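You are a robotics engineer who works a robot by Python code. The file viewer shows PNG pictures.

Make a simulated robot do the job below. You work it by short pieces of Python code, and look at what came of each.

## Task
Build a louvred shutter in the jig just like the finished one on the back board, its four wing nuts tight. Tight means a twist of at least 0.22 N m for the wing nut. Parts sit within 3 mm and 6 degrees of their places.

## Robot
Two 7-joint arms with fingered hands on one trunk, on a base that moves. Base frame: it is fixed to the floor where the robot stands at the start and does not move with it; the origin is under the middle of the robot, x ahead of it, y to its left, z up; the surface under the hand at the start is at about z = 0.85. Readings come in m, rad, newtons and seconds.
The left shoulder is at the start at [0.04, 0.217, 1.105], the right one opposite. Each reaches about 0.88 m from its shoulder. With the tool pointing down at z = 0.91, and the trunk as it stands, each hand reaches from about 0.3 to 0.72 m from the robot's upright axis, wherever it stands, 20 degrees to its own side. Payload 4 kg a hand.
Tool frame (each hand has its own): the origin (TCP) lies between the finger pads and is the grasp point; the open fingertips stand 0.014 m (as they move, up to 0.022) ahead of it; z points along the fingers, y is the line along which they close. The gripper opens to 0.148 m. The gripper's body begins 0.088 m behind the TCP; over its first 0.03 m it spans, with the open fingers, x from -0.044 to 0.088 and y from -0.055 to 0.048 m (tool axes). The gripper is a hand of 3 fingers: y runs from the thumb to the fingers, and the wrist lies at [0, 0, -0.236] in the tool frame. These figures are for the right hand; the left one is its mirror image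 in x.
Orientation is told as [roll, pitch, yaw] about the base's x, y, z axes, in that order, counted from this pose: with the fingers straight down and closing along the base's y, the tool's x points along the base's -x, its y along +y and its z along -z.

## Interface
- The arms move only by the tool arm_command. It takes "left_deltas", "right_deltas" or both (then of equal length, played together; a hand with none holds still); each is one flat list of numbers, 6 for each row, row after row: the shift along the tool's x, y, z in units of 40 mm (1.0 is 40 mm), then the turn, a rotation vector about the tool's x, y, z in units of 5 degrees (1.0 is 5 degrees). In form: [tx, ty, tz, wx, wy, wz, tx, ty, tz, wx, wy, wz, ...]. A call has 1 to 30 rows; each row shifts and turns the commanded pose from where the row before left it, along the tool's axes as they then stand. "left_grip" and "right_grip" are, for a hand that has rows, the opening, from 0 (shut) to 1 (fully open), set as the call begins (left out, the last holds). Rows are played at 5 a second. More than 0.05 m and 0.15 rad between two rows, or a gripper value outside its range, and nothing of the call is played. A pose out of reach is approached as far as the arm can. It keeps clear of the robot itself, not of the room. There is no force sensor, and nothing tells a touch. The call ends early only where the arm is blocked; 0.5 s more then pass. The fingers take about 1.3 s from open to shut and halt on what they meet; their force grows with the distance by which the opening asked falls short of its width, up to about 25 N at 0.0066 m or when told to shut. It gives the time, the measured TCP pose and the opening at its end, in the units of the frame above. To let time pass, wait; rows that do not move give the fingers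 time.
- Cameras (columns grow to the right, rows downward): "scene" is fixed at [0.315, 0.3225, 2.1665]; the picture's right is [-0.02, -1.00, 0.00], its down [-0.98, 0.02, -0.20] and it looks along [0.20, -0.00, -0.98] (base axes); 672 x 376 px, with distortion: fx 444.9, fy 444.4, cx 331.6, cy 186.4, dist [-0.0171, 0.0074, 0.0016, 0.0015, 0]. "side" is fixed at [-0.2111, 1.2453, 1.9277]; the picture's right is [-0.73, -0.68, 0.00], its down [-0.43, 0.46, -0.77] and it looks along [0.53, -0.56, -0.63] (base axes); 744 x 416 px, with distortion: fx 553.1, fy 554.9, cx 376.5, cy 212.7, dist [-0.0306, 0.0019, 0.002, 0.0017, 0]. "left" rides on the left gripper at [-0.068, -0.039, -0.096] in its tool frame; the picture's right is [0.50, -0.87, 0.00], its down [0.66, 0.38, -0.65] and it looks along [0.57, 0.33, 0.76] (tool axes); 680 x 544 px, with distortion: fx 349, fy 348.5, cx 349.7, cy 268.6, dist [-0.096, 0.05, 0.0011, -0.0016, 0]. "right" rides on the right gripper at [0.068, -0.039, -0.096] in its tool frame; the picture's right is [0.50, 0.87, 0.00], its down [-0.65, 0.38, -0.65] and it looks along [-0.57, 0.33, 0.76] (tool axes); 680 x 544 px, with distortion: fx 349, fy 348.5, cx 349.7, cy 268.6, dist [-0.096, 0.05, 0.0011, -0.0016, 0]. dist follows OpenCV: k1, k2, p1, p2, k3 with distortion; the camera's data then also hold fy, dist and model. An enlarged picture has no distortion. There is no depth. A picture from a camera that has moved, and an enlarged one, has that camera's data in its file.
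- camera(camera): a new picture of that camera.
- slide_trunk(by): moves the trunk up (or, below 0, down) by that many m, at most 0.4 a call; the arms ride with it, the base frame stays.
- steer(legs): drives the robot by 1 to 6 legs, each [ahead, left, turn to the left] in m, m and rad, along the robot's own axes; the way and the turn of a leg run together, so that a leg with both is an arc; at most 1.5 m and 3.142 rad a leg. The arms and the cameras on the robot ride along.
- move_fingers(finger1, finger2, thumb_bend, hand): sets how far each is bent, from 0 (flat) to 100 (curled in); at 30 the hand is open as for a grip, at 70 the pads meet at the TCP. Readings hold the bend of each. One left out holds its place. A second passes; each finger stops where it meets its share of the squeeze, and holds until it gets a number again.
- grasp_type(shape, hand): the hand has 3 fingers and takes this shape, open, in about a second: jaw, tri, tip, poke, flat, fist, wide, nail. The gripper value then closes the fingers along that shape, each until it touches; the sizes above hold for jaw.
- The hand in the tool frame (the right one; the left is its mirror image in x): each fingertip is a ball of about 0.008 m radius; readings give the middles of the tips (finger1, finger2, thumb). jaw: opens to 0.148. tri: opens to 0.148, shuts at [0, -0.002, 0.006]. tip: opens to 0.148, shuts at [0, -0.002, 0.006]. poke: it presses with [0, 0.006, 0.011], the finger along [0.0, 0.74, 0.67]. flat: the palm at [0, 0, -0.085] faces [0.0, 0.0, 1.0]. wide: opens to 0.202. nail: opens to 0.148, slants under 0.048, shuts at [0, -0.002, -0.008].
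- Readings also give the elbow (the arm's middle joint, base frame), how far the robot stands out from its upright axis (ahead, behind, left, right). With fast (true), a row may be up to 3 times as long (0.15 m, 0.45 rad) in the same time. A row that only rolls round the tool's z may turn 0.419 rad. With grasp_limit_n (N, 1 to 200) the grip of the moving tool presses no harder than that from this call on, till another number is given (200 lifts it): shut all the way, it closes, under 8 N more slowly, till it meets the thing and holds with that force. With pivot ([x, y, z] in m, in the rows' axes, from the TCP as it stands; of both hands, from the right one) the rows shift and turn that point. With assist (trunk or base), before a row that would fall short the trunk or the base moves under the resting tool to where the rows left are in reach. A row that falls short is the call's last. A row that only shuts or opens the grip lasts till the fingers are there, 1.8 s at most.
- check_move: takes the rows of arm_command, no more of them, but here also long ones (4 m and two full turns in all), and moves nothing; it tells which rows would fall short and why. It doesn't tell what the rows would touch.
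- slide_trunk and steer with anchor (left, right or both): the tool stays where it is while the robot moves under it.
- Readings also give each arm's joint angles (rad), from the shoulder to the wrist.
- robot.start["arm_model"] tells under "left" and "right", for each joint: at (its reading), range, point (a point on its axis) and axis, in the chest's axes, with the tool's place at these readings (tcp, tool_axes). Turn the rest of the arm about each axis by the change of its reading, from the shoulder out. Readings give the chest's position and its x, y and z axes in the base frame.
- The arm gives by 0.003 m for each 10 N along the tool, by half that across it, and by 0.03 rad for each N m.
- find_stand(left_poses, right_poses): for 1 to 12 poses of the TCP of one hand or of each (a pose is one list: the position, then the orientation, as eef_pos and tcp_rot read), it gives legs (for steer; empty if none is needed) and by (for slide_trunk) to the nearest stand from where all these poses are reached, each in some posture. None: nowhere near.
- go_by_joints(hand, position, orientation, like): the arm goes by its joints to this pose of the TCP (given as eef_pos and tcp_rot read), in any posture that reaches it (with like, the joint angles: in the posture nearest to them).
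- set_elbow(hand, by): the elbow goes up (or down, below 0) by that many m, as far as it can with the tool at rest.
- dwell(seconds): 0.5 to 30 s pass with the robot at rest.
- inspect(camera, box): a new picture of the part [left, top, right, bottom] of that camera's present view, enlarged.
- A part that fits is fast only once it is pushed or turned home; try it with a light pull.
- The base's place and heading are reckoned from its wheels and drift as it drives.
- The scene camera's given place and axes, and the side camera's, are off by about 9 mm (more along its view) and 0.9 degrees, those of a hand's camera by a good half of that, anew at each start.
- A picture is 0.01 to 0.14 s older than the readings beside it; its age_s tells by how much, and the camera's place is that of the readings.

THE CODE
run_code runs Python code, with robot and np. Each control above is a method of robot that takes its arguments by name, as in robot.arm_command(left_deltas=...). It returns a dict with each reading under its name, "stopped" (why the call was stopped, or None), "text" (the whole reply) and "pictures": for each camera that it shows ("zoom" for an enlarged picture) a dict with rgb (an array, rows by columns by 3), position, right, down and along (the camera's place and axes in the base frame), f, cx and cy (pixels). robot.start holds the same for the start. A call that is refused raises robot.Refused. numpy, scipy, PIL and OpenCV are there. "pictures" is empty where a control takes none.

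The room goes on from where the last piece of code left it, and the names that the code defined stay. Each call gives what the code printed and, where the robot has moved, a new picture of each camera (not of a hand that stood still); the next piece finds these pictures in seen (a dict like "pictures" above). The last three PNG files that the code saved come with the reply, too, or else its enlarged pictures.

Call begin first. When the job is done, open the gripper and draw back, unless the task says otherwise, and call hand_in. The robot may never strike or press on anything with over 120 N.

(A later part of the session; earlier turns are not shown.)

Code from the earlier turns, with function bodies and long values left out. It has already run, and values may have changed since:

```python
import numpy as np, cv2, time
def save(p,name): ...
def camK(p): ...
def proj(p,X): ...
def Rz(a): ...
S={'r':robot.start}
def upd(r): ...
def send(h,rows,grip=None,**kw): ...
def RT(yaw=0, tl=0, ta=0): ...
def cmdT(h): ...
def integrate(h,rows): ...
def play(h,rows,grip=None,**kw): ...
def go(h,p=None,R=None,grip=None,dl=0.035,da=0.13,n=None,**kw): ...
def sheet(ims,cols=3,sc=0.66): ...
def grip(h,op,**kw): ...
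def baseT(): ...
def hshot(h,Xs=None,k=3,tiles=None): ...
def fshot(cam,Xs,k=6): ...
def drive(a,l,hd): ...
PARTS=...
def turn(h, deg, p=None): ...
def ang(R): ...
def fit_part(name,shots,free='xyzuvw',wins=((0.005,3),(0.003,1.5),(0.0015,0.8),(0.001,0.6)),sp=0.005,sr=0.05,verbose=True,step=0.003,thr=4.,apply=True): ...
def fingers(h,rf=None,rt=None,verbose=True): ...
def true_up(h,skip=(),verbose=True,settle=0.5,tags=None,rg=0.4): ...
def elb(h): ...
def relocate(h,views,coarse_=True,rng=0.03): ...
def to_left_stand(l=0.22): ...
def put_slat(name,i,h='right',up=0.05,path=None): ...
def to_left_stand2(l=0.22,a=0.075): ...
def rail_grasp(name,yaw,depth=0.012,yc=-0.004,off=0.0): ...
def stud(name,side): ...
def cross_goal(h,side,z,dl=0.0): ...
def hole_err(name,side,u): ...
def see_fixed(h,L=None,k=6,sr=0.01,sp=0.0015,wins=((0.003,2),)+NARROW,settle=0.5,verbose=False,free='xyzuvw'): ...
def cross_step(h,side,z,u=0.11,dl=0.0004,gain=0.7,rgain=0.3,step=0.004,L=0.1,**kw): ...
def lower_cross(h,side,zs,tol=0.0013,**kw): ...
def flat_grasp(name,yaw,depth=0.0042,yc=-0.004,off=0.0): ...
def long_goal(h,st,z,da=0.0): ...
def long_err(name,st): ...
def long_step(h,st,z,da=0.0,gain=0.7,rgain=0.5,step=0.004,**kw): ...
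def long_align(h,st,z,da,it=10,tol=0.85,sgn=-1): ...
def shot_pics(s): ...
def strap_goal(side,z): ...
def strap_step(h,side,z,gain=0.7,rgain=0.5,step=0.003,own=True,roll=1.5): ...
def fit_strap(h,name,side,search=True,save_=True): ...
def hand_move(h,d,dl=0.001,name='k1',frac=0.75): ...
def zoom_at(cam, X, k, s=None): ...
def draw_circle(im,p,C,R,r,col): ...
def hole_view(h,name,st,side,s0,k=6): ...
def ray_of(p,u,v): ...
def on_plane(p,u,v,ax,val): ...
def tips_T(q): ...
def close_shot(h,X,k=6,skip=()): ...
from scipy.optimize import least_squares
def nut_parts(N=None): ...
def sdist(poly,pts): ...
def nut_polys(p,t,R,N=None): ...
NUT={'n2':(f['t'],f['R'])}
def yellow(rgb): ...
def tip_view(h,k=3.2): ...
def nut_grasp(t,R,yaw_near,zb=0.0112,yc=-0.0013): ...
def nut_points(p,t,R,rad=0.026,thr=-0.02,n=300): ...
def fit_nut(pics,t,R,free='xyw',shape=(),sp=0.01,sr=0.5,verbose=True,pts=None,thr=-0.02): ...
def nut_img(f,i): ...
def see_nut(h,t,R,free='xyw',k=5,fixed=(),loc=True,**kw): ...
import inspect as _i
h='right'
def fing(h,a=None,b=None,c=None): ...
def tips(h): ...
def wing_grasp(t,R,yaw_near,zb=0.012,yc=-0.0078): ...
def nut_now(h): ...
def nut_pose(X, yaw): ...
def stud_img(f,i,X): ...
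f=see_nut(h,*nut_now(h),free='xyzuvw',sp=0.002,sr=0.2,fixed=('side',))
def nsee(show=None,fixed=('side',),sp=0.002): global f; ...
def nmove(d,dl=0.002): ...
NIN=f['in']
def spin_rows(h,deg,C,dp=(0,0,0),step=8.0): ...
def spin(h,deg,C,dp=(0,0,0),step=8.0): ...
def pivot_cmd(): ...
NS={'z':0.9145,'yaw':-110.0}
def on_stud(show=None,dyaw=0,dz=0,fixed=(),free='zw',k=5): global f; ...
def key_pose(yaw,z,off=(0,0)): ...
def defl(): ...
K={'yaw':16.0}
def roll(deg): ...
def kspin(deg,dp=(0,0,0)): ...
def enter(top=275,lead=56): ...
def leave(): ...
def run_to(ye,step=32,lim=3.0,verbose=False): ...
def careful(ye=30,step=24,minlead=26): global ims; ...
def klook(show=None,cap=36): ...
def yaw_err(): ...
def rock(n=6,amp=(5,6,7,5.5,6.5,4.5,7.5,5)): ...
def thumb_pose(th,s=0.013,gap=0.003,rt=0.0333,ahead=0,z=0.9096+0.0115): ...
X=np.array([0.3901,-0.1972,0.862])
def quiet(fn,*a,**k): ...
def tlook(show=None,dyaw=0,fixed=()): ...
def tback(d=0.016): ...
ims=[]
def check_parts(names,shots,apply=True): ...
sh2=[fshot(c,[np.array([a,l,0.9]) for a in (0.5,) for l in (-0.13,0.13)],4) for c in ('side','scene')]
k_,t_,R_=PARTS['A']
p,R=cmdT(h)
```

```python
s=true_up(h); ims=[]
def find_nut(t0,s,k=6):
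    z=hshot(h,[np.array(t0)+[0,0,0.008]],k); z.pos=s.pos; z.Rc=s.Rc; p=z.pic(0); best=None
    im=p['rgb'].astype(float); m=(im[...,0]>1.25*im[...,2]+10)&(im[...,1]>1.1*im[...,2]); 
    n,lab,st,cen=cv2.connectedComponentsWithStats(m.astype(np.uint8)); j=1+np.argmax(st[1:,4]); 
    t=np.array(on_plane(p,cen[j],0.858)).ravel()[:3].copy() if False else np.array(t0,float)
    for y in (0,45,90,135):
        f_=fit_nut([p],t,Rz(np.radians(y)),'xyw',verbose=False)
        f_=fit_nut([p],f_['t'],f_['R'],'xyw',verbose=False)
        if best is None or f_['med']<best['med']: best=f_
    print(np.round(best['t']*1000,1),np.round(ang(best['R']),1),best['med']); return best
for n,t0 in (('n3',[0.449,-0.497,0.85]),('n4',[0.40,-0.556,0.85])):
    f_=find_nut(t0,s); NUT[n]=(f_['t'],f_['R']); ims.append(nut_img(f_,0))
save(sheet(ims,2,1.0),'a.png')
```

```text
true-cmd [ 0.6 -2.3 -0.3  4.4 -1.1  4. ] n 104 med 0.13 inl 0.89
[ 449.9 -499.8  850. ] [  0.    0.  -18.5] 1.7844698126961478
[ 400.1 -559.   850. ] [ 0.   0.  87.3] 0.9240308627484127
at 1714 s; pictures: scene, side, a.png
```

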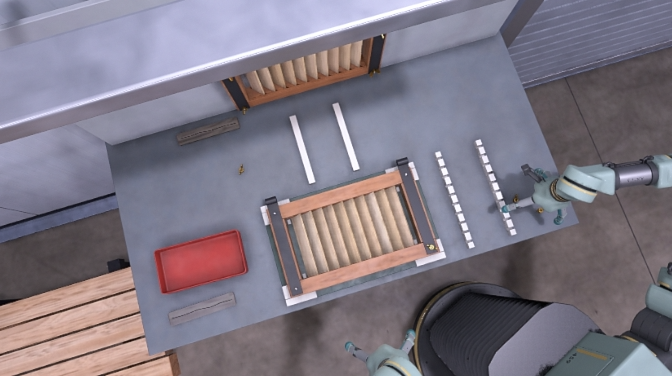

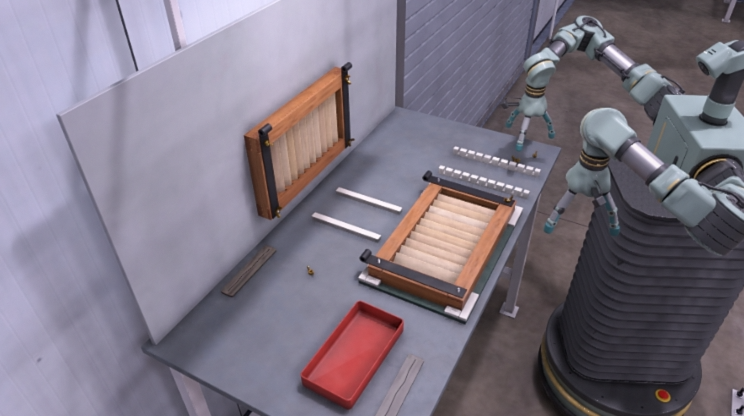

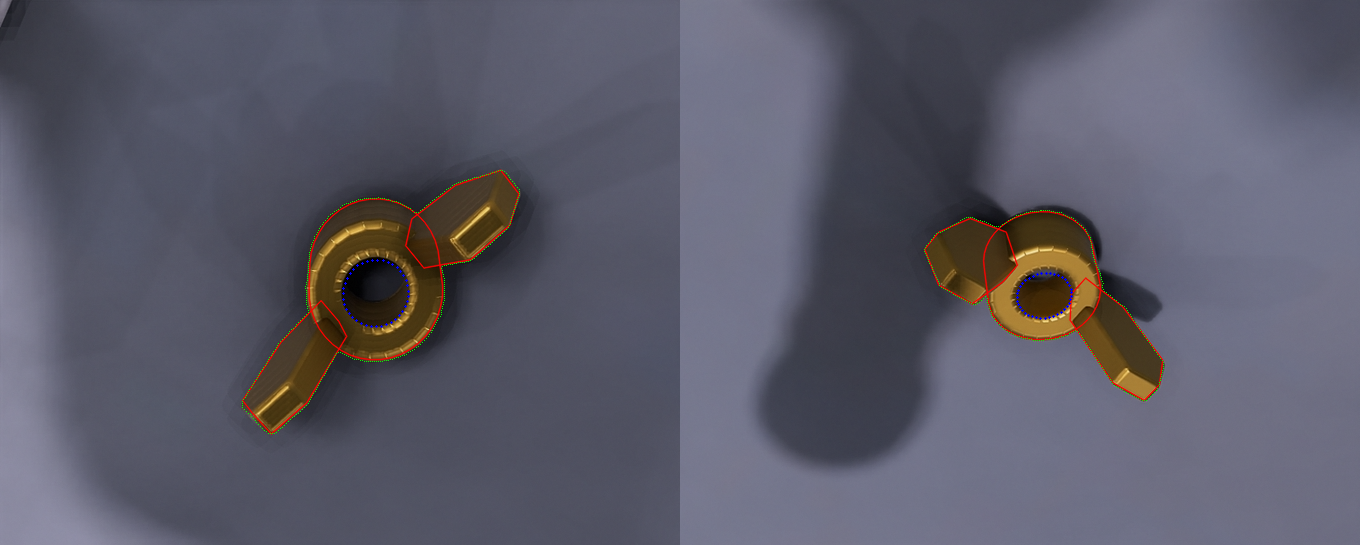

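```python
def cur_yaw():
    R=cmdT(h)[1]; y=np.degrees(np.arctan2(-R[1,0],-R[0,0])); return y+360*np.round((K['yaw']-y)/360)
def pick_a(name,yaw_near):
    global f
    t,Rn=NUT[name]; pg,Rg,y=wing_grasp(t,Rn,yaw_near)
    play(h,[[0]*6],grasp_limit_n=15); grip(h,0.06); play(h,[[0]*6],grasp_limit_n=5); fingers(h,0.016,0.036); upd(robot.dwell(seconds=2)); tips(h)
    turn(h,y-cur_yaw(),pg+[0,0,0.05]); K['yaw']=y; go(h,pg+[0,0,0.024],Rg); s=true_up(h); go(h,pg+[0,0,0.02],Rg)
    f=see_nut(h,t,Rn); t,Rn=f['t'].copy(),f['R'].copy(); NUT[name]=(t,Rn); pg,Rg,y=wing_grasp(t,Rn,yaw_near); K['yaw']=y
    go(h,pg+[0,0,0.004],Rg,dl=0.006); s=true_up(h); go(h,pg,Rg,dl=0.003); f=see_nut(h,t,Rn); tips(h)
    print(S['r'][h+'_joint angles'],S['r'][h+'_elbow'])
pick_a('n3',250); save(nut_img(f,0),'a.png')
```

```text
tips [[26.8, 16.6, 8.6], [-25.9, 15.1, 7.6], [0.3, -37.7, 6.1]] [57.0, 57.0, 54.0]
tips [[15.6, 9.3, 5.7], [-15.0, 8.2, 6.6], [-0.5, -36.4, 6.4]] [65.0, 65.0, 54.0]
true-cmd [-0.2 -0.3 -0.6  1.6 -4.8 -1.3] n 121 med 0.16 inl 0.91
nut [ 449.7 -499.8  850. ] [0.0, 0.0, -17.8] n [438] med 1.63 inl 0.65
   in hand [-0.2 -7.8 38.1] axis [0.1 0.2] yaw 89.2
true-cmd [-1.  -0.3 -0.   2.  -3.9 -4.7] n 133 med 0.18 inl 0.86
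nut [ 449.7 -499.7  850. ] [0.0, 0.0, -17.7] n [316] med 1.64 inl 0.65
   in hand [-0.4 -7.5 18.4] axis [0.1 0.2] yaw -89.9
tips [[15.6, 9.3, 5.7], [-15.0, 8.2, 6.6], [-0.5, -36.4, 6.4]] [65.0, 65.0, 54.0]
[1.941, 0.949, -2.107, 1.97, -1.908, 1.515, -1.901] [0.4632, -0.5101, 1.1818]
at 1727 s; pictures: scene, right, side, a.png
```

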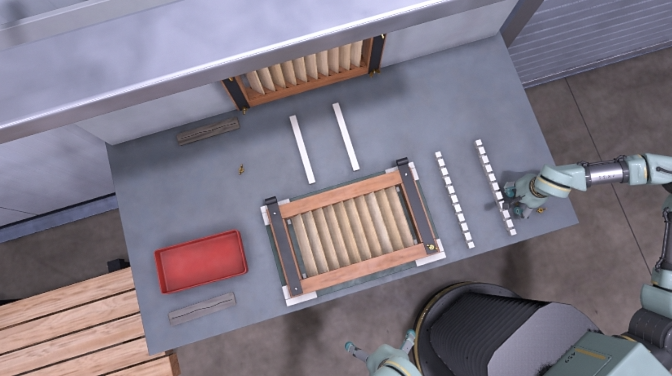

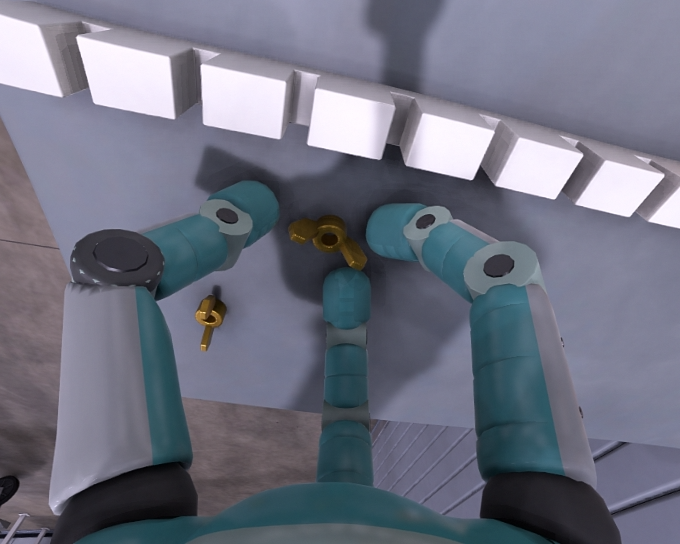

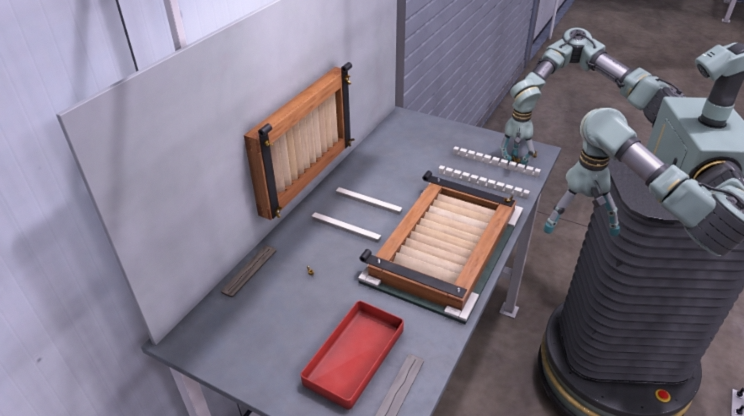

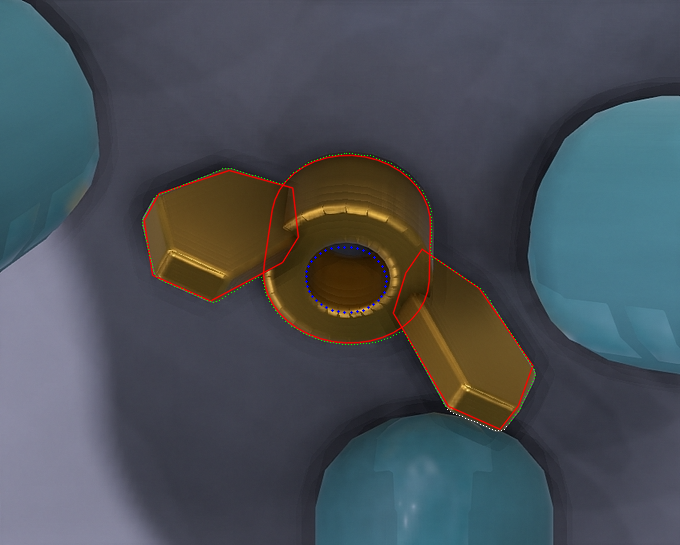

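```python
def pick_b():
    global f,NIN
    ims=[]; dz=f['in'][0][2]-0.0177
    if abs(dz)>0.0005: p,R=cmdT(h); go(h,p-[0,0,dz],R)
    fing(h,68,68); upd(robot.dwell(seconds=0.5)); fing(h,71,71); upd(robot.dwell(seconds=0.5)); tips(h)
    f=see_nut(h,f['t'],f['R']); ims.append(nut_img(f,0))
    fingers(h,None,0.029); upd(robot.dwell(seconds=0.5)); tips(h); f=see_nut(h,f['t'],f['R'])
    fingers(h,None,0.0275); upd(robot.dwell(seconds=0.5)); tips(h); f=see_nut(h,f['t'],f['R']); ims.append(nut_img(f,0)); NIN=f['in']
    p,R=cmdT(h); go(h,p+[0,0,0.005],dl=0.002); tips(h)
    f=see_nut(h,*nut_now(h),free='xyzuvw',sp=0.002,sr=0.2,fixed=('side',)); ims+=[nut_img(f,0),nut_img(f,1)]
    save(sheet(ims,2,1.0),'a.png')
pick_b()
```

```text
tips [[11.2, 5.5, 6.0], [-11.5, 6.1, 6.1], [-0.5, -36.4, 6.4]] [68.0, 68.0, 54.0]
tips [[9.8, 5.1, 5.4], [-7.5, 4.4, 4.3], [-0.5, -36.4, 6.4]] [69.0, 70.0, 54.0]
tips [[7.3, 5.4, 6.1], [-7.5, 4.4, 4.3], [-0.5, -36.4, 6.4]] [69.0, 70.0, 54.0]
nut [ 448.7 -498.8  850. ] [0.0, 0.0, -19.4] n [229] med 1.32 inl 0.62
   in hand [ 0.5 -8.6 17.1] axis [0.1 0.2] yaw -88.1
tips [[7.6, 3.9, 5.8], [-8.5, 4.1, 6.2], [0.3, -32.6, 6.1]] [69.0, 70.0, 57.0]
tips [[7.6, 3.9, 5.8], [-8.5, 4.1, 6.2], [0.3, -32.6, 6.1]] [69.0, 70.0, 58.0]
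nut [ 449.4 -499.3  850. ] [0.0, 0.0, -19.0] n [194] med 1.33 inl 0.65
   in hand [ 0.2 -7.7 17.1] axis [0.1 0.2] yaw -88.5
tips [[7.5, 5.7, 7.0], [-8.3, 4.5, 5.8], [0.5, -28.2, 6.4]] [69.0, 69.0, 59.0]
tips [[7.5, 5.7, 7.0], [-8.3, 4.5, 5.8], [0.5, -28.2, 6.4]] [69.0, 69.0, 59.0]
nut [ 451.4 -500.3  850. ] [0.0, 0.0, -16.0] n [160] med 1.16 inl 0.66
   in hand [-0.1 -5.6 17. ] axis [0.1 0.2] yaw 88.5
tips [[7.5, 5.7, 7.0], [-8.3, 4.5, 5.8], [0.5, -28.2, 6.4]] [69.0, 69.0, 60.0]
nut [ 451.  -499.3  856. ] [-0.8, 5.6, -20.1] n [160, 117] med 0.85 inl 0.64
   in hand [ 0.5 -6.2 16.1] axis [0.8 5.8] yaw -87.5
at 1734 s; pictures: scene, right, side, a.png
```

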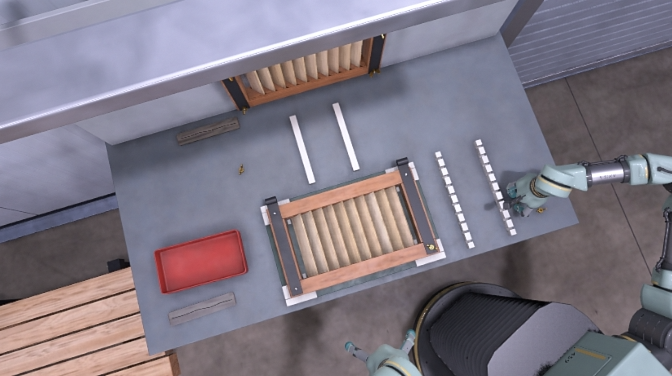

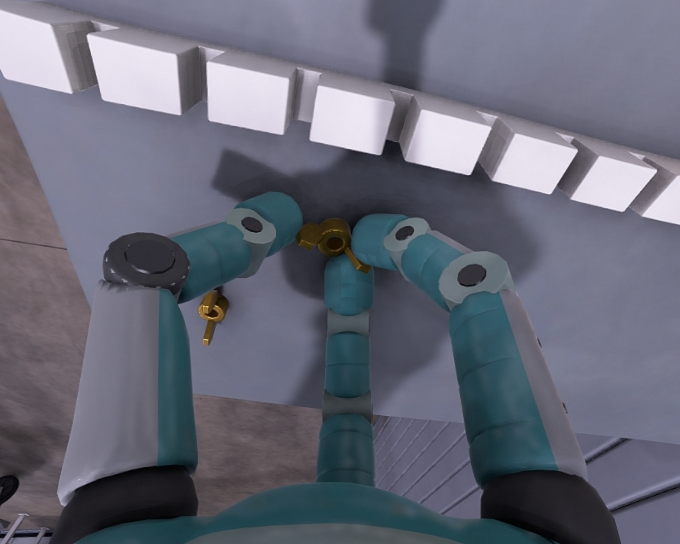

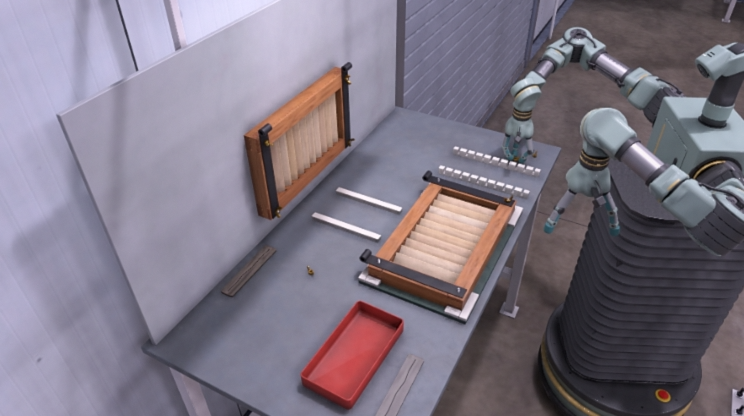

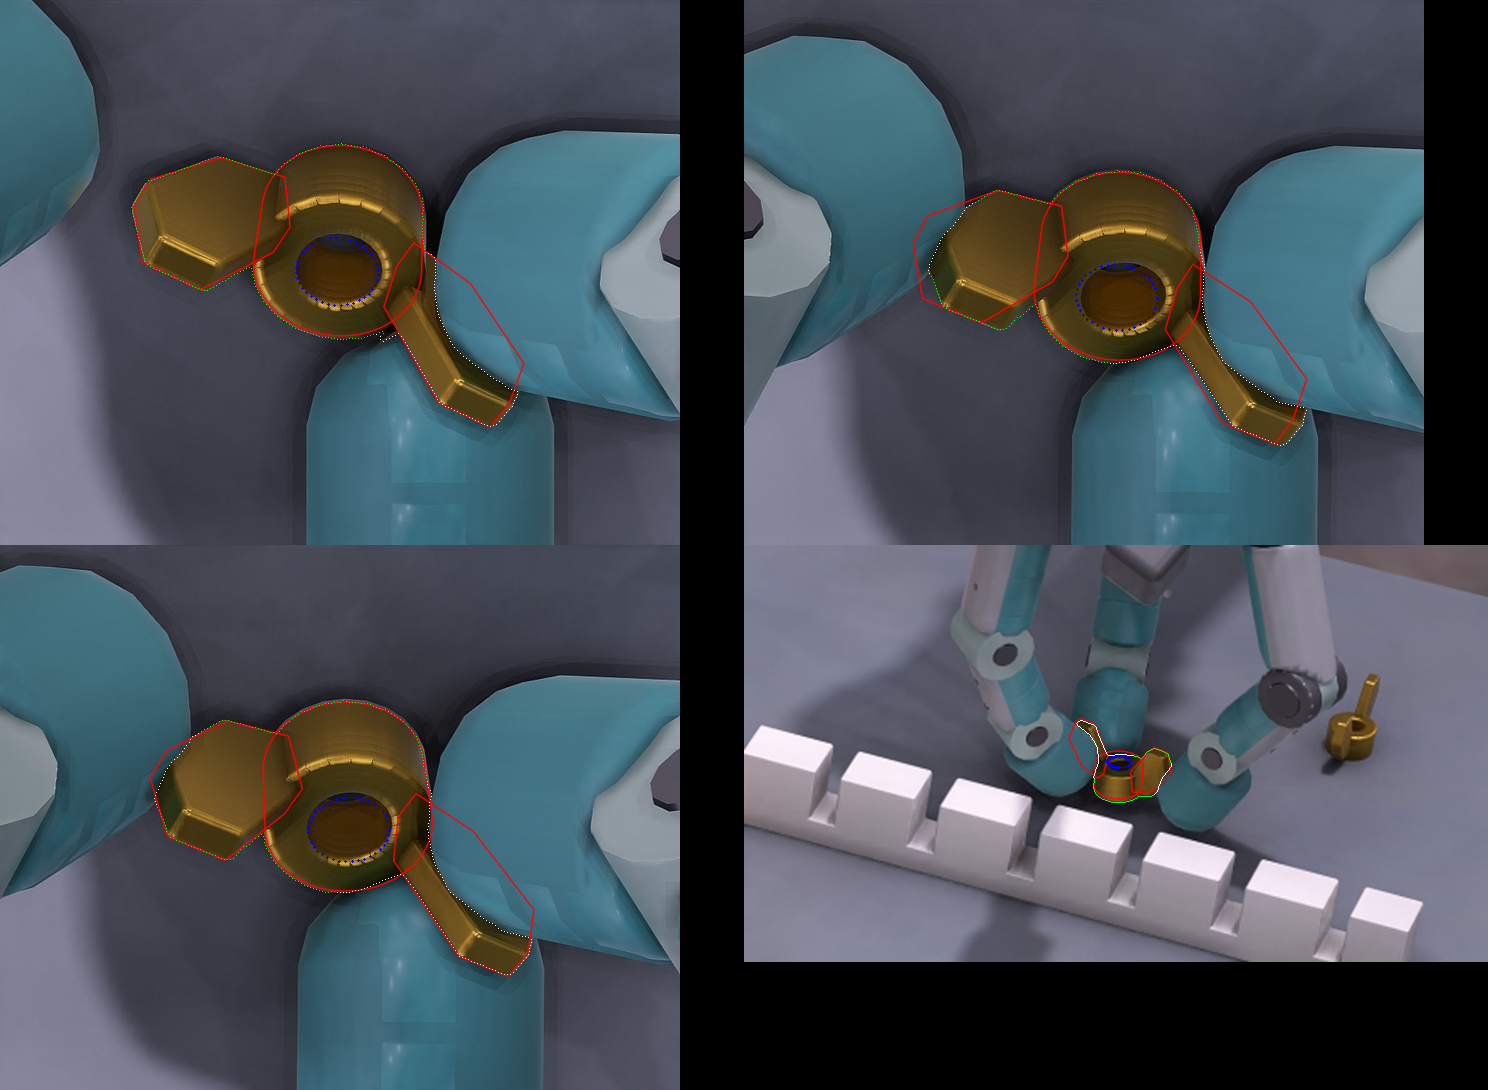

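```python
NIN=f['in']; ims=[]
p,R=cmdT(h); go(h,p+[0,0,0.004],dl=0.002)
for k in range(2):
    upd(robot.dwell(seconds=1+7*k)); tips(h)
    f=see_nut(h,*nut_now(h),free='xyzuvw',sp=0.002,sr=0.2,fixed=('side',)); ims+=[nut_img(f,0),nut_img(f,1)]
save(sheet(ims,2,1.0),'a.png')
```

```text
tips [[7.5, 5.7, 7.0], [-8.3, 4.5, 5.8], [0.5, -28.2, 6.4]] [69.0, 69.0, 60.0]
nut [ 451.5 -499.   860. ] [-0.7, 5.7, -20.1] n [159, 120] med 0.78 inl 0.64
   in hand [ 0.4 -6.1 16.2] axis [0.6 5.8] yaw -87.4
tips [[7.5, 5.7, 7.0], [-8.3, 4.5, 5.8], [0.5, -28.2, 6.4]] [69.0, 69.0, 60.0]
nut [ 451.6 -499.   860.1] [-0.7, 5.6, -20.1] n [159, 119] med 0.78 inl 0.64
   in hand [ 0.4 -6.1 16.1] axis [0.6 5.8] yaw -87.4
at 1744 s; pictures: scene, right, side, a.png
```

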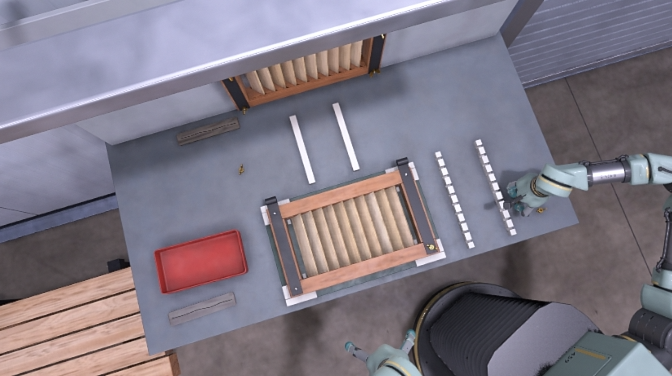

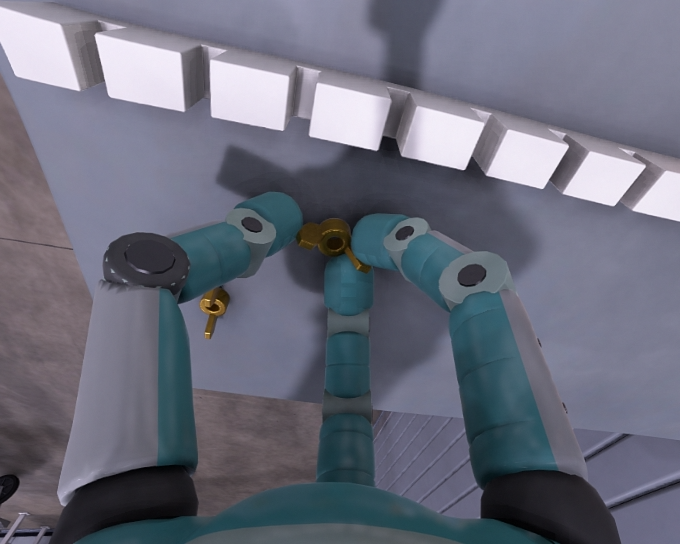

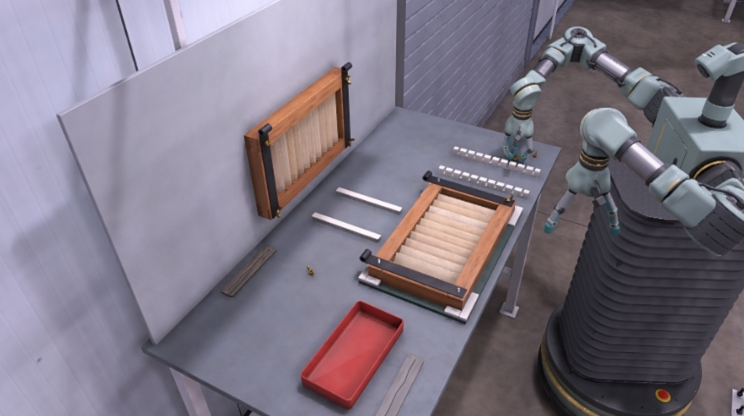

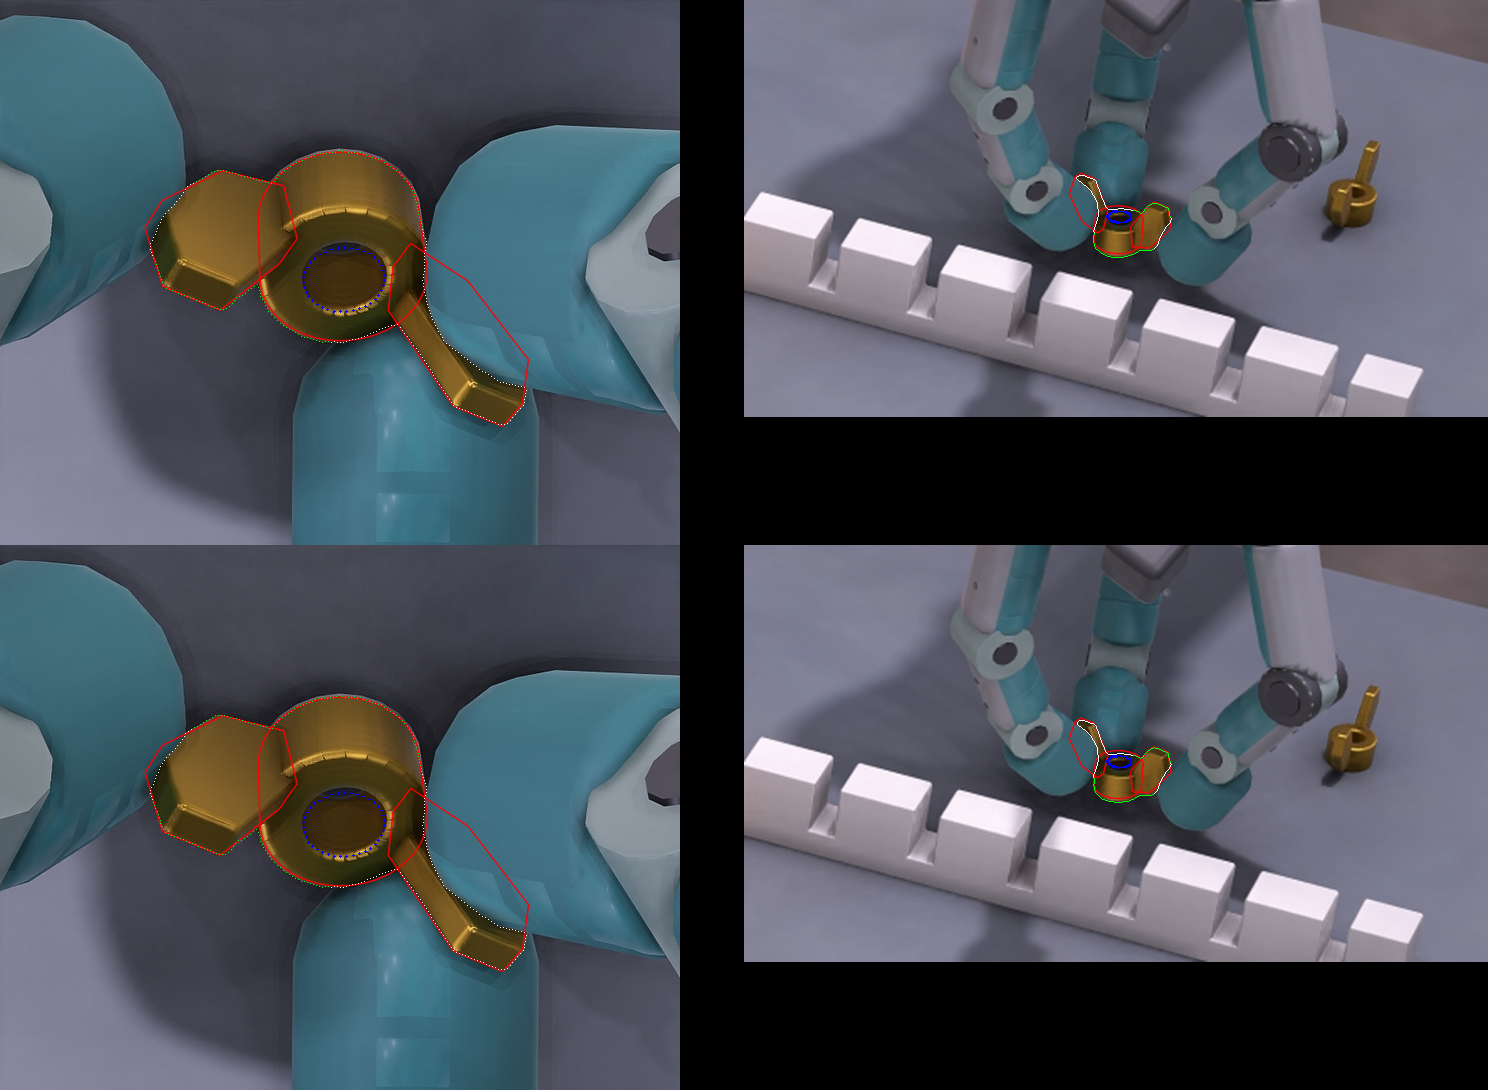

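```python
NIN=f['in']
p,R=cmdT(h); go(h,[p[0],p[1],0.99],dl=0.015); go(h,[0.44,-0.33,1.0],dl=0.025)
drive(0.02,-0.30,24.5)
print(cmdT(h)[0])
ss=relocate(h,[(None,None),([0.58,-0.20,0.985],RT(251))],rng=0.02)
print([s_.q for s_ in ss]); tips(h)
f=see_nut(h,*nut_now(h),free='xyzuvw',sp=0.002,sr=0.2,fixed=('side',)); save(sheet([nut_img(f,0),nut_img(f,1)],2,1.0),'a.png')
print(S['r'][h+'_joint angles'],elb(h))
```

```text
base [ 0.019 -0.3  ] 24.4
[ 0.53512369 -0.21933679  0.99888376]
coarse [10.695  0.    -0.    -0.002]
locate right n 861 med 0.19 inl 0.90 shift [-0.4 -0.6 -0.6 -0.3 -2.2 -0.4] sd [0.3 0.1 0.1 0.5 1.1 0.4]
W -0.2059 [ 0.0219 -0.1627  0.0002] dz -0.0006
locate right n 921 med 0.23 inl 0.87 shift [-0.6  1.3  0.9 -1.  -2.   1.2] sd [0.3 0.1 0.2 0.6 1.  0.4]
W -0.2053 [ 0.0216 -0.1624  0.0002] dz 0.0002
 true-cmd [[-0.4, -0.3, 0.6, -0.4, -2.3, -0.1], [-0.6, 0.3, 1.5, -2.3, -2.3, 5.0]]
base [ 0.018 -0.298] 24.4
[(861, np.float64(0.18580009040961354), np.float64(0.9036004645760743)), (921, np.float64(0.22810986677612552), np.float64(0.8675352877307275))]
tips [[7.5, 5.7, 7.0], [-8.3, 4.5, 5.8], [0.5, -28.2, 6.4]] [69.0, 69.0, 60.0]
nut [ 573.7 -197.   970.1] [-1.2, 6.2, -21.4] n [153, 142] med 1.26 inl 0.74
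   in hand [ 0.2 -6.  16.4] axis [0.8 6.4] yaw -87.2
[2.0, 0.431, -1.939, 1.454, -1.702, 1.744, -2.0] [ 0.483 -0.467  1.247]
at 1754 s; pictures: scene, right, left, side, a.png
```

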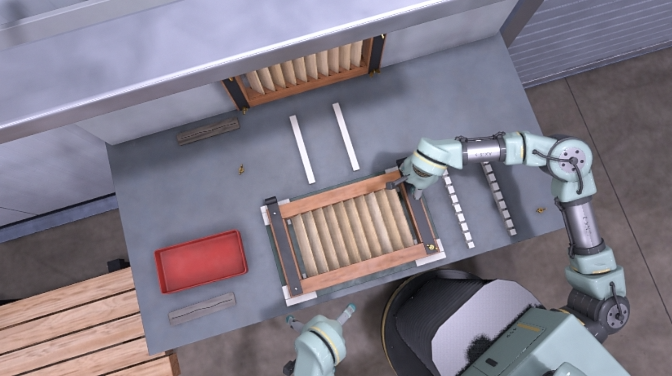

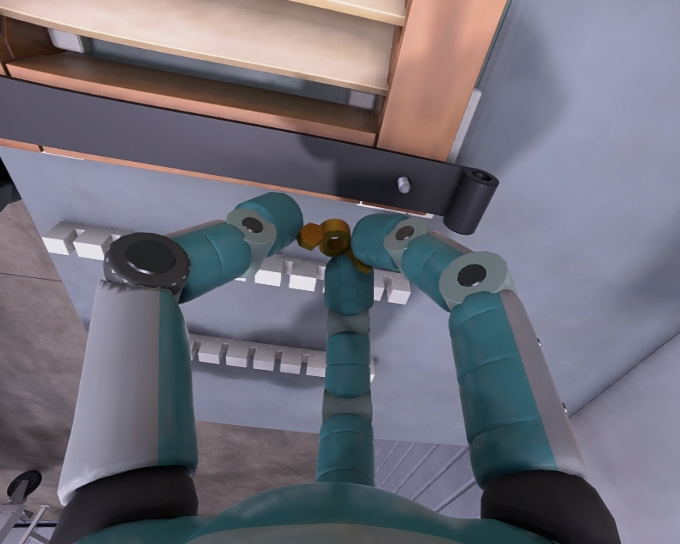

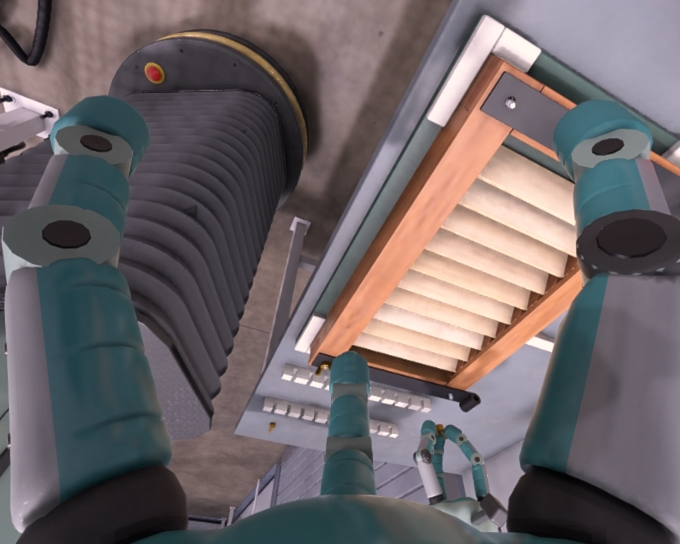

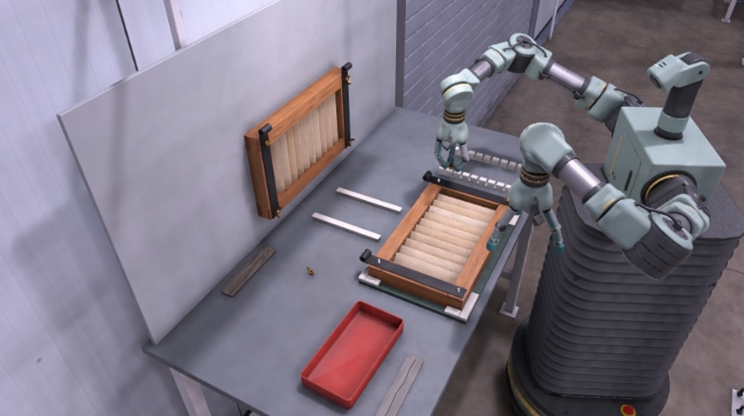

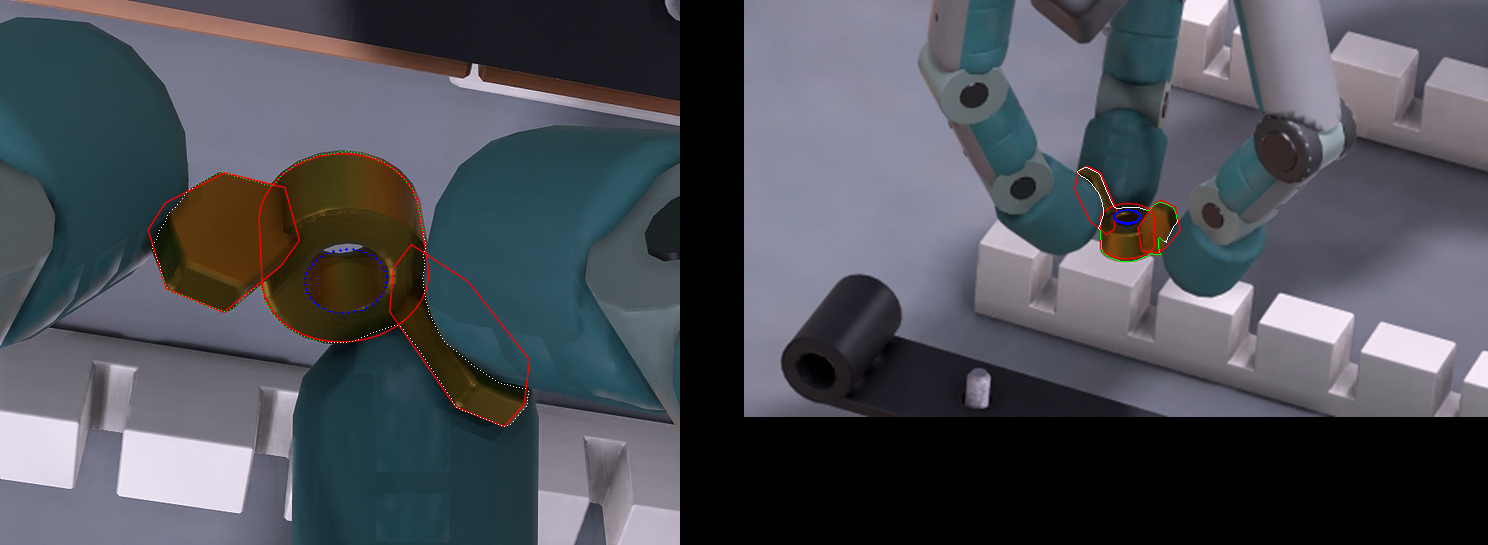

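```python
NIN=f['in']; X=stud('B',-1).copy(); print(X); ZT=0.9200
def stud_poly(p,x,y,zt):
    a=np.linspace(0,2*np.pi,24,endpoint=False); c=np.c_[np.cos(a),np.sin(a),0*a]
    P_=np.vstack([c*0.0019+[x,y,zt],c*0.003+[x,y,zt-0.0013],c*0.003+[x,y,0.9065]])
    return cv2.convexHull(proj(p,P_).astype(np.float32))[:,0,:].astype(float)
def fit_stud(pics,X0,zt=0.92,show=None):
    data=[]
    for p in pics:
        im=cv2.GaussianBlur(p['rgb'].astype(np.float32),(0,0),1.0); g=im[...,2]; pl=stud_poly(p,X0[0],X0[1],zt)
        K_,_=camK(p); sc=K_[0,0]/np.linalg.norm(p['position']-[X0[0],X0[1],0.915])*0.001
        m=np.zeros(g.shape,np.uint8); cv2.fillPoly(m,[pl.astype(np.int32)],1); m2=cv2.dilate(m,np.ones((int(3*sc)|1,)*2,np.uint8)); m3=cv2.dilate(m,np.ones((int(7*sc)|1,)*2,np.uint8))
        bg=np.median(g[(m3>0)&(m2==0)]); fg=np.median(g[m>0]); b=((g>bg+0.3*(fg-bg))&(m2>0)).astype(np.uint8)
        cs,_=cv2.findContours(b,cv2.RETR_EXTERNAL,cv2.CHAIN_APPROX_NONE); c=max(cs,key=len)[:,0,:].astype(float)
        u0,u1=proj(p,np.array([[X0[0],X0[1],0.9095],[X0[0],X0[1],zt]])); w=(c-u0)@(u1-u0)/np.sum((u1-u0)**2)
        data.append((c[w>0.1][::2],sc))
    def res(v):
        return np.concatenate([(sdist(stud_poly(p,X0[0]+v[0]*1e-3,X0[1]+v[1]*1e-3,zt+v[2]*1e-3),c)+0.5)/sc/0.15 for p,(c,sc) in zip(pics,data)]+[v*[0.3,0.3,2]])
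    r=least_squares(res,np.zeros(3),loss='cauchy',diff_step=None,x_scale=1.0,jac=lambda v:np.stack([(res(v+d)-res(v-d))/0.1 for d in np.eye(3)*0.05],1)); v=r.x; out=np.array([X0[0],X0[1],zt])+v*1e-3
    print('stud',np.round(out*1000,2),'med %.2f mm'%(np.median(np.abs(r.fun))*0.15))
    if show is not None:
        for p,(c,sc) in zip(pics,data):
            im=p['rgb'].copy(); cv2.polylines(im,[np.round(stud_poly(p,*out)*8).astype(np.int32)],True,(255,0,0),1,cv2.LINE_AA,3)
            for u in c: im[int(u[1]),int(u[0])]=(0,255,0)
            show.append(im)
    return out
def stud_pics(s):
    z=hshot(h,[np.array([X[0],X[1],0.915])],6); z.pos=s.pos; z.Rc=s.Rc
    return [z.pic(0),fshot('side',[np.array([X[0],X[1],0.915])],20).pic(0)]
YAW=285; K['yaw']=251
go(h,*nut_pose([X[0],X[1],ZT+0.03],YAW),dl=0.012); K['yaw']=YAW; s=true_up(h)
go(h,*nut_pose([X[0],X[1],ZT+0.018],YAW),dl=0.01); s=true_up(h); ims=[]
o=fit_stud(stud_pics(s),X,show=ims); print(S['r'][h+'_joint angles'])
nsee(ims); save(sheet(ims,2,1.0),'a.png')
```

```text
[ 0.61011332 -0.19714154  0.862     ]
true-cmd [ 0.1 -0.6 -0.5  5.7  1.8 -0.4] n 514 med 0.22 inl 0.74
true-cmd [-0.5  0.3  1.   5.3  2.5 -0.6] n 446 med 0.23 inl 0.74
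stud [ 610.05 -197.13  919.31] med 0.04 mm
[1.951, 0.45, -1.965, 1.459, -1.763, 1.585, -2.519]
nut [ 610.  -197.   938.3] [1.0, -0.3, 12.7] n [178, 157] med 1.20 inl 0.71
   in hand [-0.2 -5.8 17.1] axis [0.1 5.9] yaw -87.6
   vs stud [-0.2  0.1 18.3] tcp [-0.  0.  0.]
at 1757 s; pictures: scene, right, side, a.png
```

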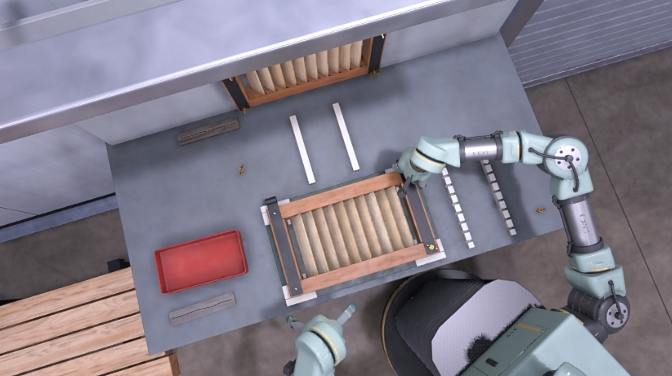

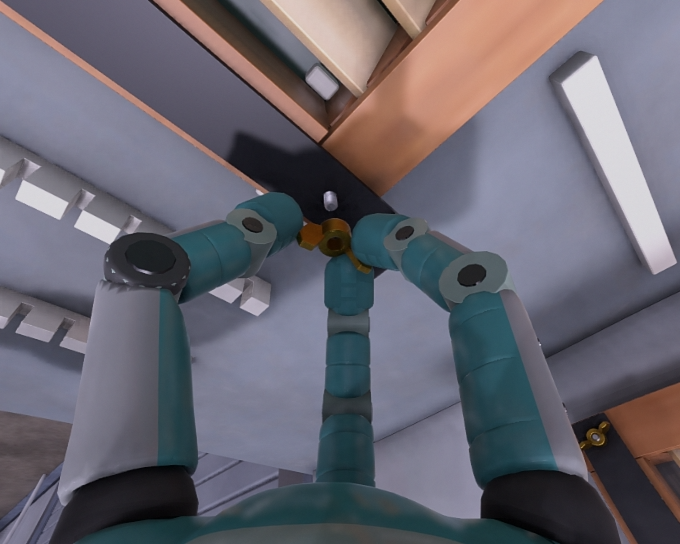

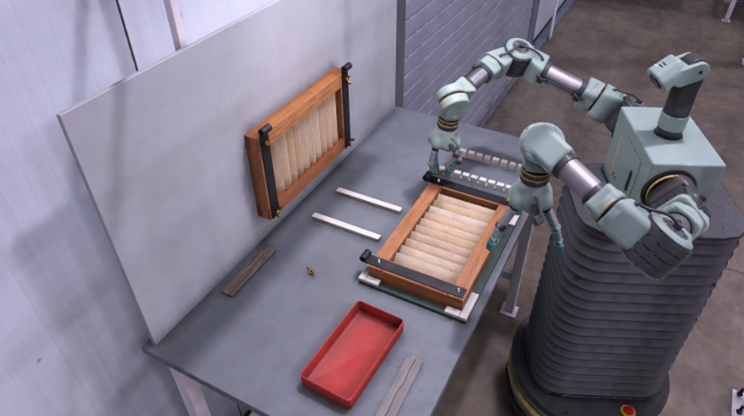

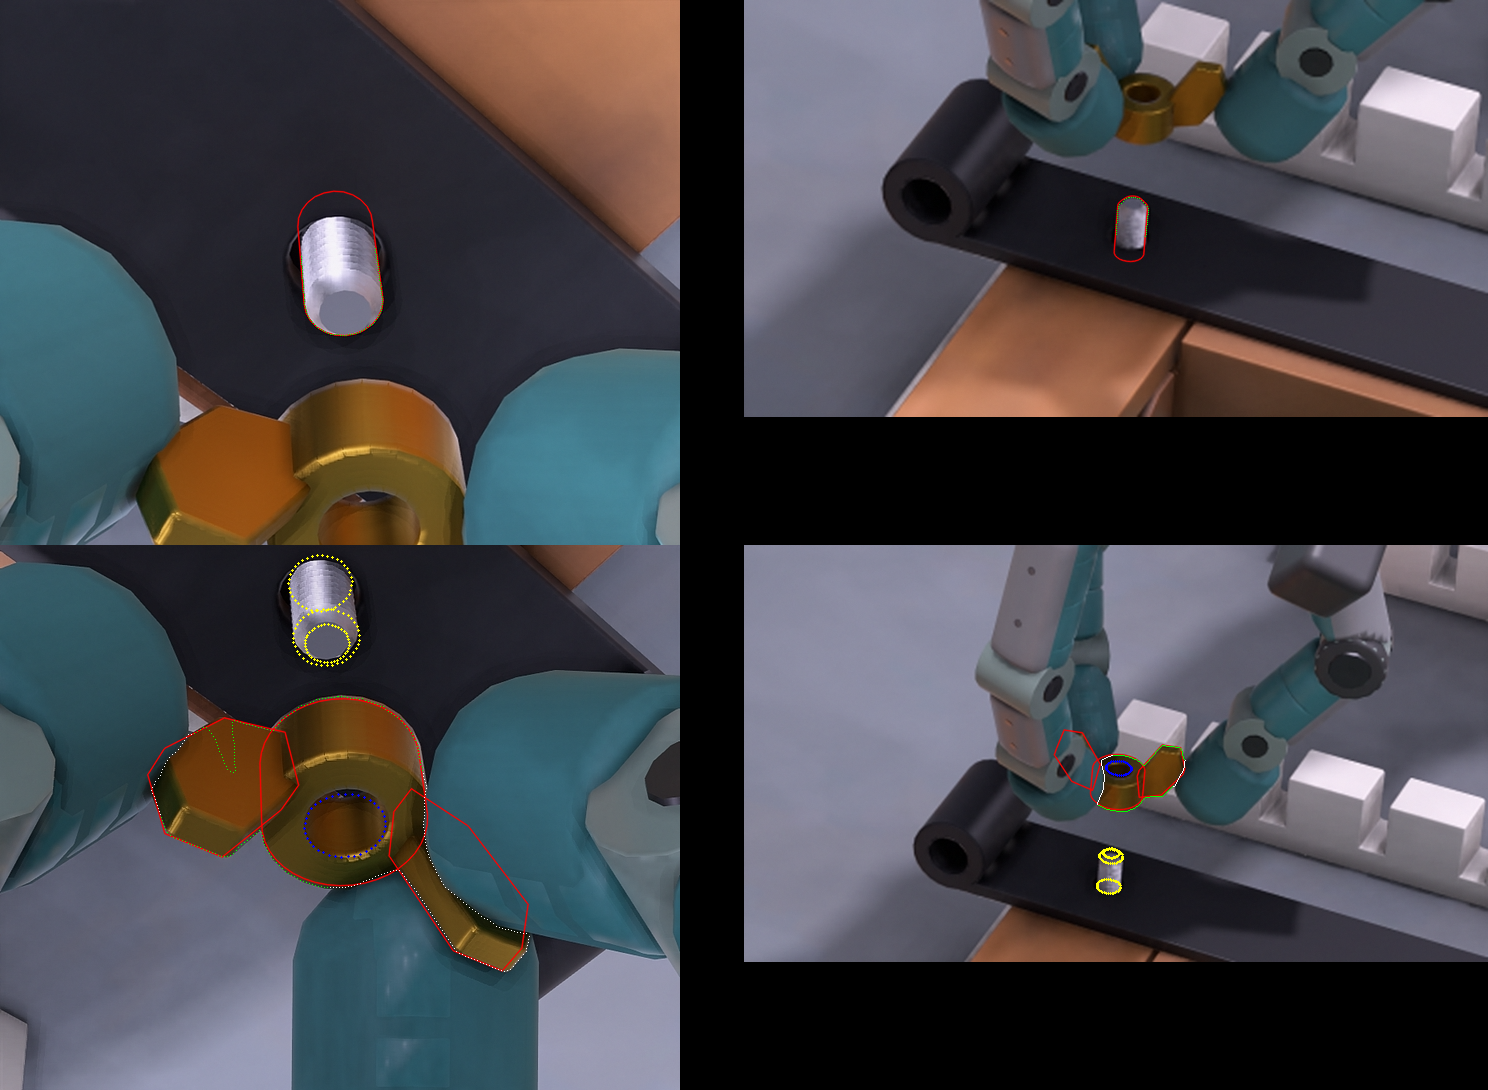

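```python
def lower_on():
    global NIN
    ims=[]; NIN=f['in']
    for dz in (0.007,0.003,0.0008,-0.001,-0.0028,-0.0042):
        d=np.array([X[0],X[1],ZT+dz])-f['t']; 
        if dz<0.002: d[:2]*=0.7
        nmove(d,dl=0.003); ims=ims[-2:]; nsee(ims)
        lat=np.linalg.norm((f['t']-X)[:2]); tilt=np.degrees(np.abs(f['in'][1][:2,2]-NIN[1][:2,2]).max())
        if 0<dz<0.005:
            for k in range(3):
                if np.linalg.norm((f['t']-X)[:2])<0.0007: break
                d=X-f['t']; d[2]=0; nmove(0.7*d); nsee()
        if dz>0.002: NIN=f['in']
        elif f['in'][0][2]-NIN[0][2]<-0.0009 or tilt>3: print('caught early'); return ims
    for k in range(4):
        d=X-f['t']; d[:2]*=0.5; d[2]=-0.0006; nmove(d); ims=ims[-2:]; nsee(ims)
        if f['tcp'][0][2]-NIN[0][2]*abs(f['tcp'][1][2,2])<0.9143 and False: break
        if nut_now(h)[0][2]<0.9135: break
    return ims
X[:2]=o[:2]; ZT=0.9195
ims=lower_on(); tips(h); save(sheet(ims,2,1.0),'a.png')
```

```text
nut [ 610.2 -197.7  927. ] [0.8, 0.1, 12.4] n [178, 156] med 1.20 inl 0.67
   in hand [-0.1 -5.9 16.9] axis [0.3 6.3] yaw -87.4
   vs stud [ 0.1 -0.6  7.5] tcp [ 0.3 -0.6  0.3]
nut [ 609.8 -197.4  922.5] [0.9, 0.2, 12.3] n [175, 162] med 1.01 inl 0.71
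   in hand [-0.1 -5.9 16.9] axis [0.3 6.5] yaw -87.2
   vs stud [-0.3 -0.3  3. ] tcp [ 0.1 -0.9  0.3]
nut [ 610.4 -197.4  920.2] [1.0, 0.2, 12.3] n [175, 161] med 1.12 inl 0.69
   in hand [ 0.  -5.9 16.8] axis [0.2 6.5] yaw -87.3
   vs stud [ 0.4 -0.3  0.7] tcp [ 0.6 -1.2  0.1]
nut [ 609.6 -197.8  918.9] [1.0, 0.2, 12.3] n [151, 159] med 1.09 inl 0.73
   in hand [ 0.1 -6.  16.8] axis [0.1 6.4] yaw -87.3
   vs stud [-0.4 -0.7 -0.6] tcp [ 0.1 -1.8  0.5]
nut [ 609.4 -197.4  916.7] [1.0, 2.4, 12.4] n [149, 157] med 1.04 inl 0.72
   in hand [ 0.1 -6.3 16.3] axis [0.  8.6] yaw -87.3
   vs stud [-0.7 -0.2 -2.8] tcp [-0.1 -1.8  0. ]
nut [ 610.  -197.2  914.6] [2.2, 0.8, 12.5] n [151, 152] med 1.07 inl 0.72
   in hand [ 0.2 -6.2 16.6] axis [-1.1  6.9] yaw -87.5
   vs stud [-0.1 -0.  -4.9] tcp [-0.  -1.8 -0.5]
nut [ 610.  -197.2  914.5] [2.2, 0.9, 12.5] n [151, 155] med 0.95 inl 0.72
   in hand [ 0.1 -6.2 16.7] axis [-1.1  7.1] yaw -87.4
   vs stud [-0.1 -0.1 -5. ] tcp [-0.1 -1.8  0.2]
nut [ 610.  -197.2  914.5] [2.1, 0.8, 12.4] n [146, 161] med 1.21 inl 0.67
   in hand [-0.  -6.5 16.1] axis [-1.4  6.8] yaw -87.4
   vs stud [-0.1 -0.1 -5. ] tcp [ 0.2 -1.5  0.2]
nut [ 610.  -197.2  914.5] [2.2, 0.9, 12.4] n [146, 162] med 1.12 inl 0.69
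   in hand [-0.1 -6.6 15.9] axis [-1.6  6.8] yaw -87.4
   vs stud [-0.1 -0.1 -5. ] tcp [ 0.2 -1.4  0.7]
tips [[8.2, 7.0, 5.9], [-8.3, 4.5, 5.8], [0.0, -28.3, 6.1]] [69.0, 69.0, 60.0]
at 1763 s; pictures: scene, right, side, a.png
```

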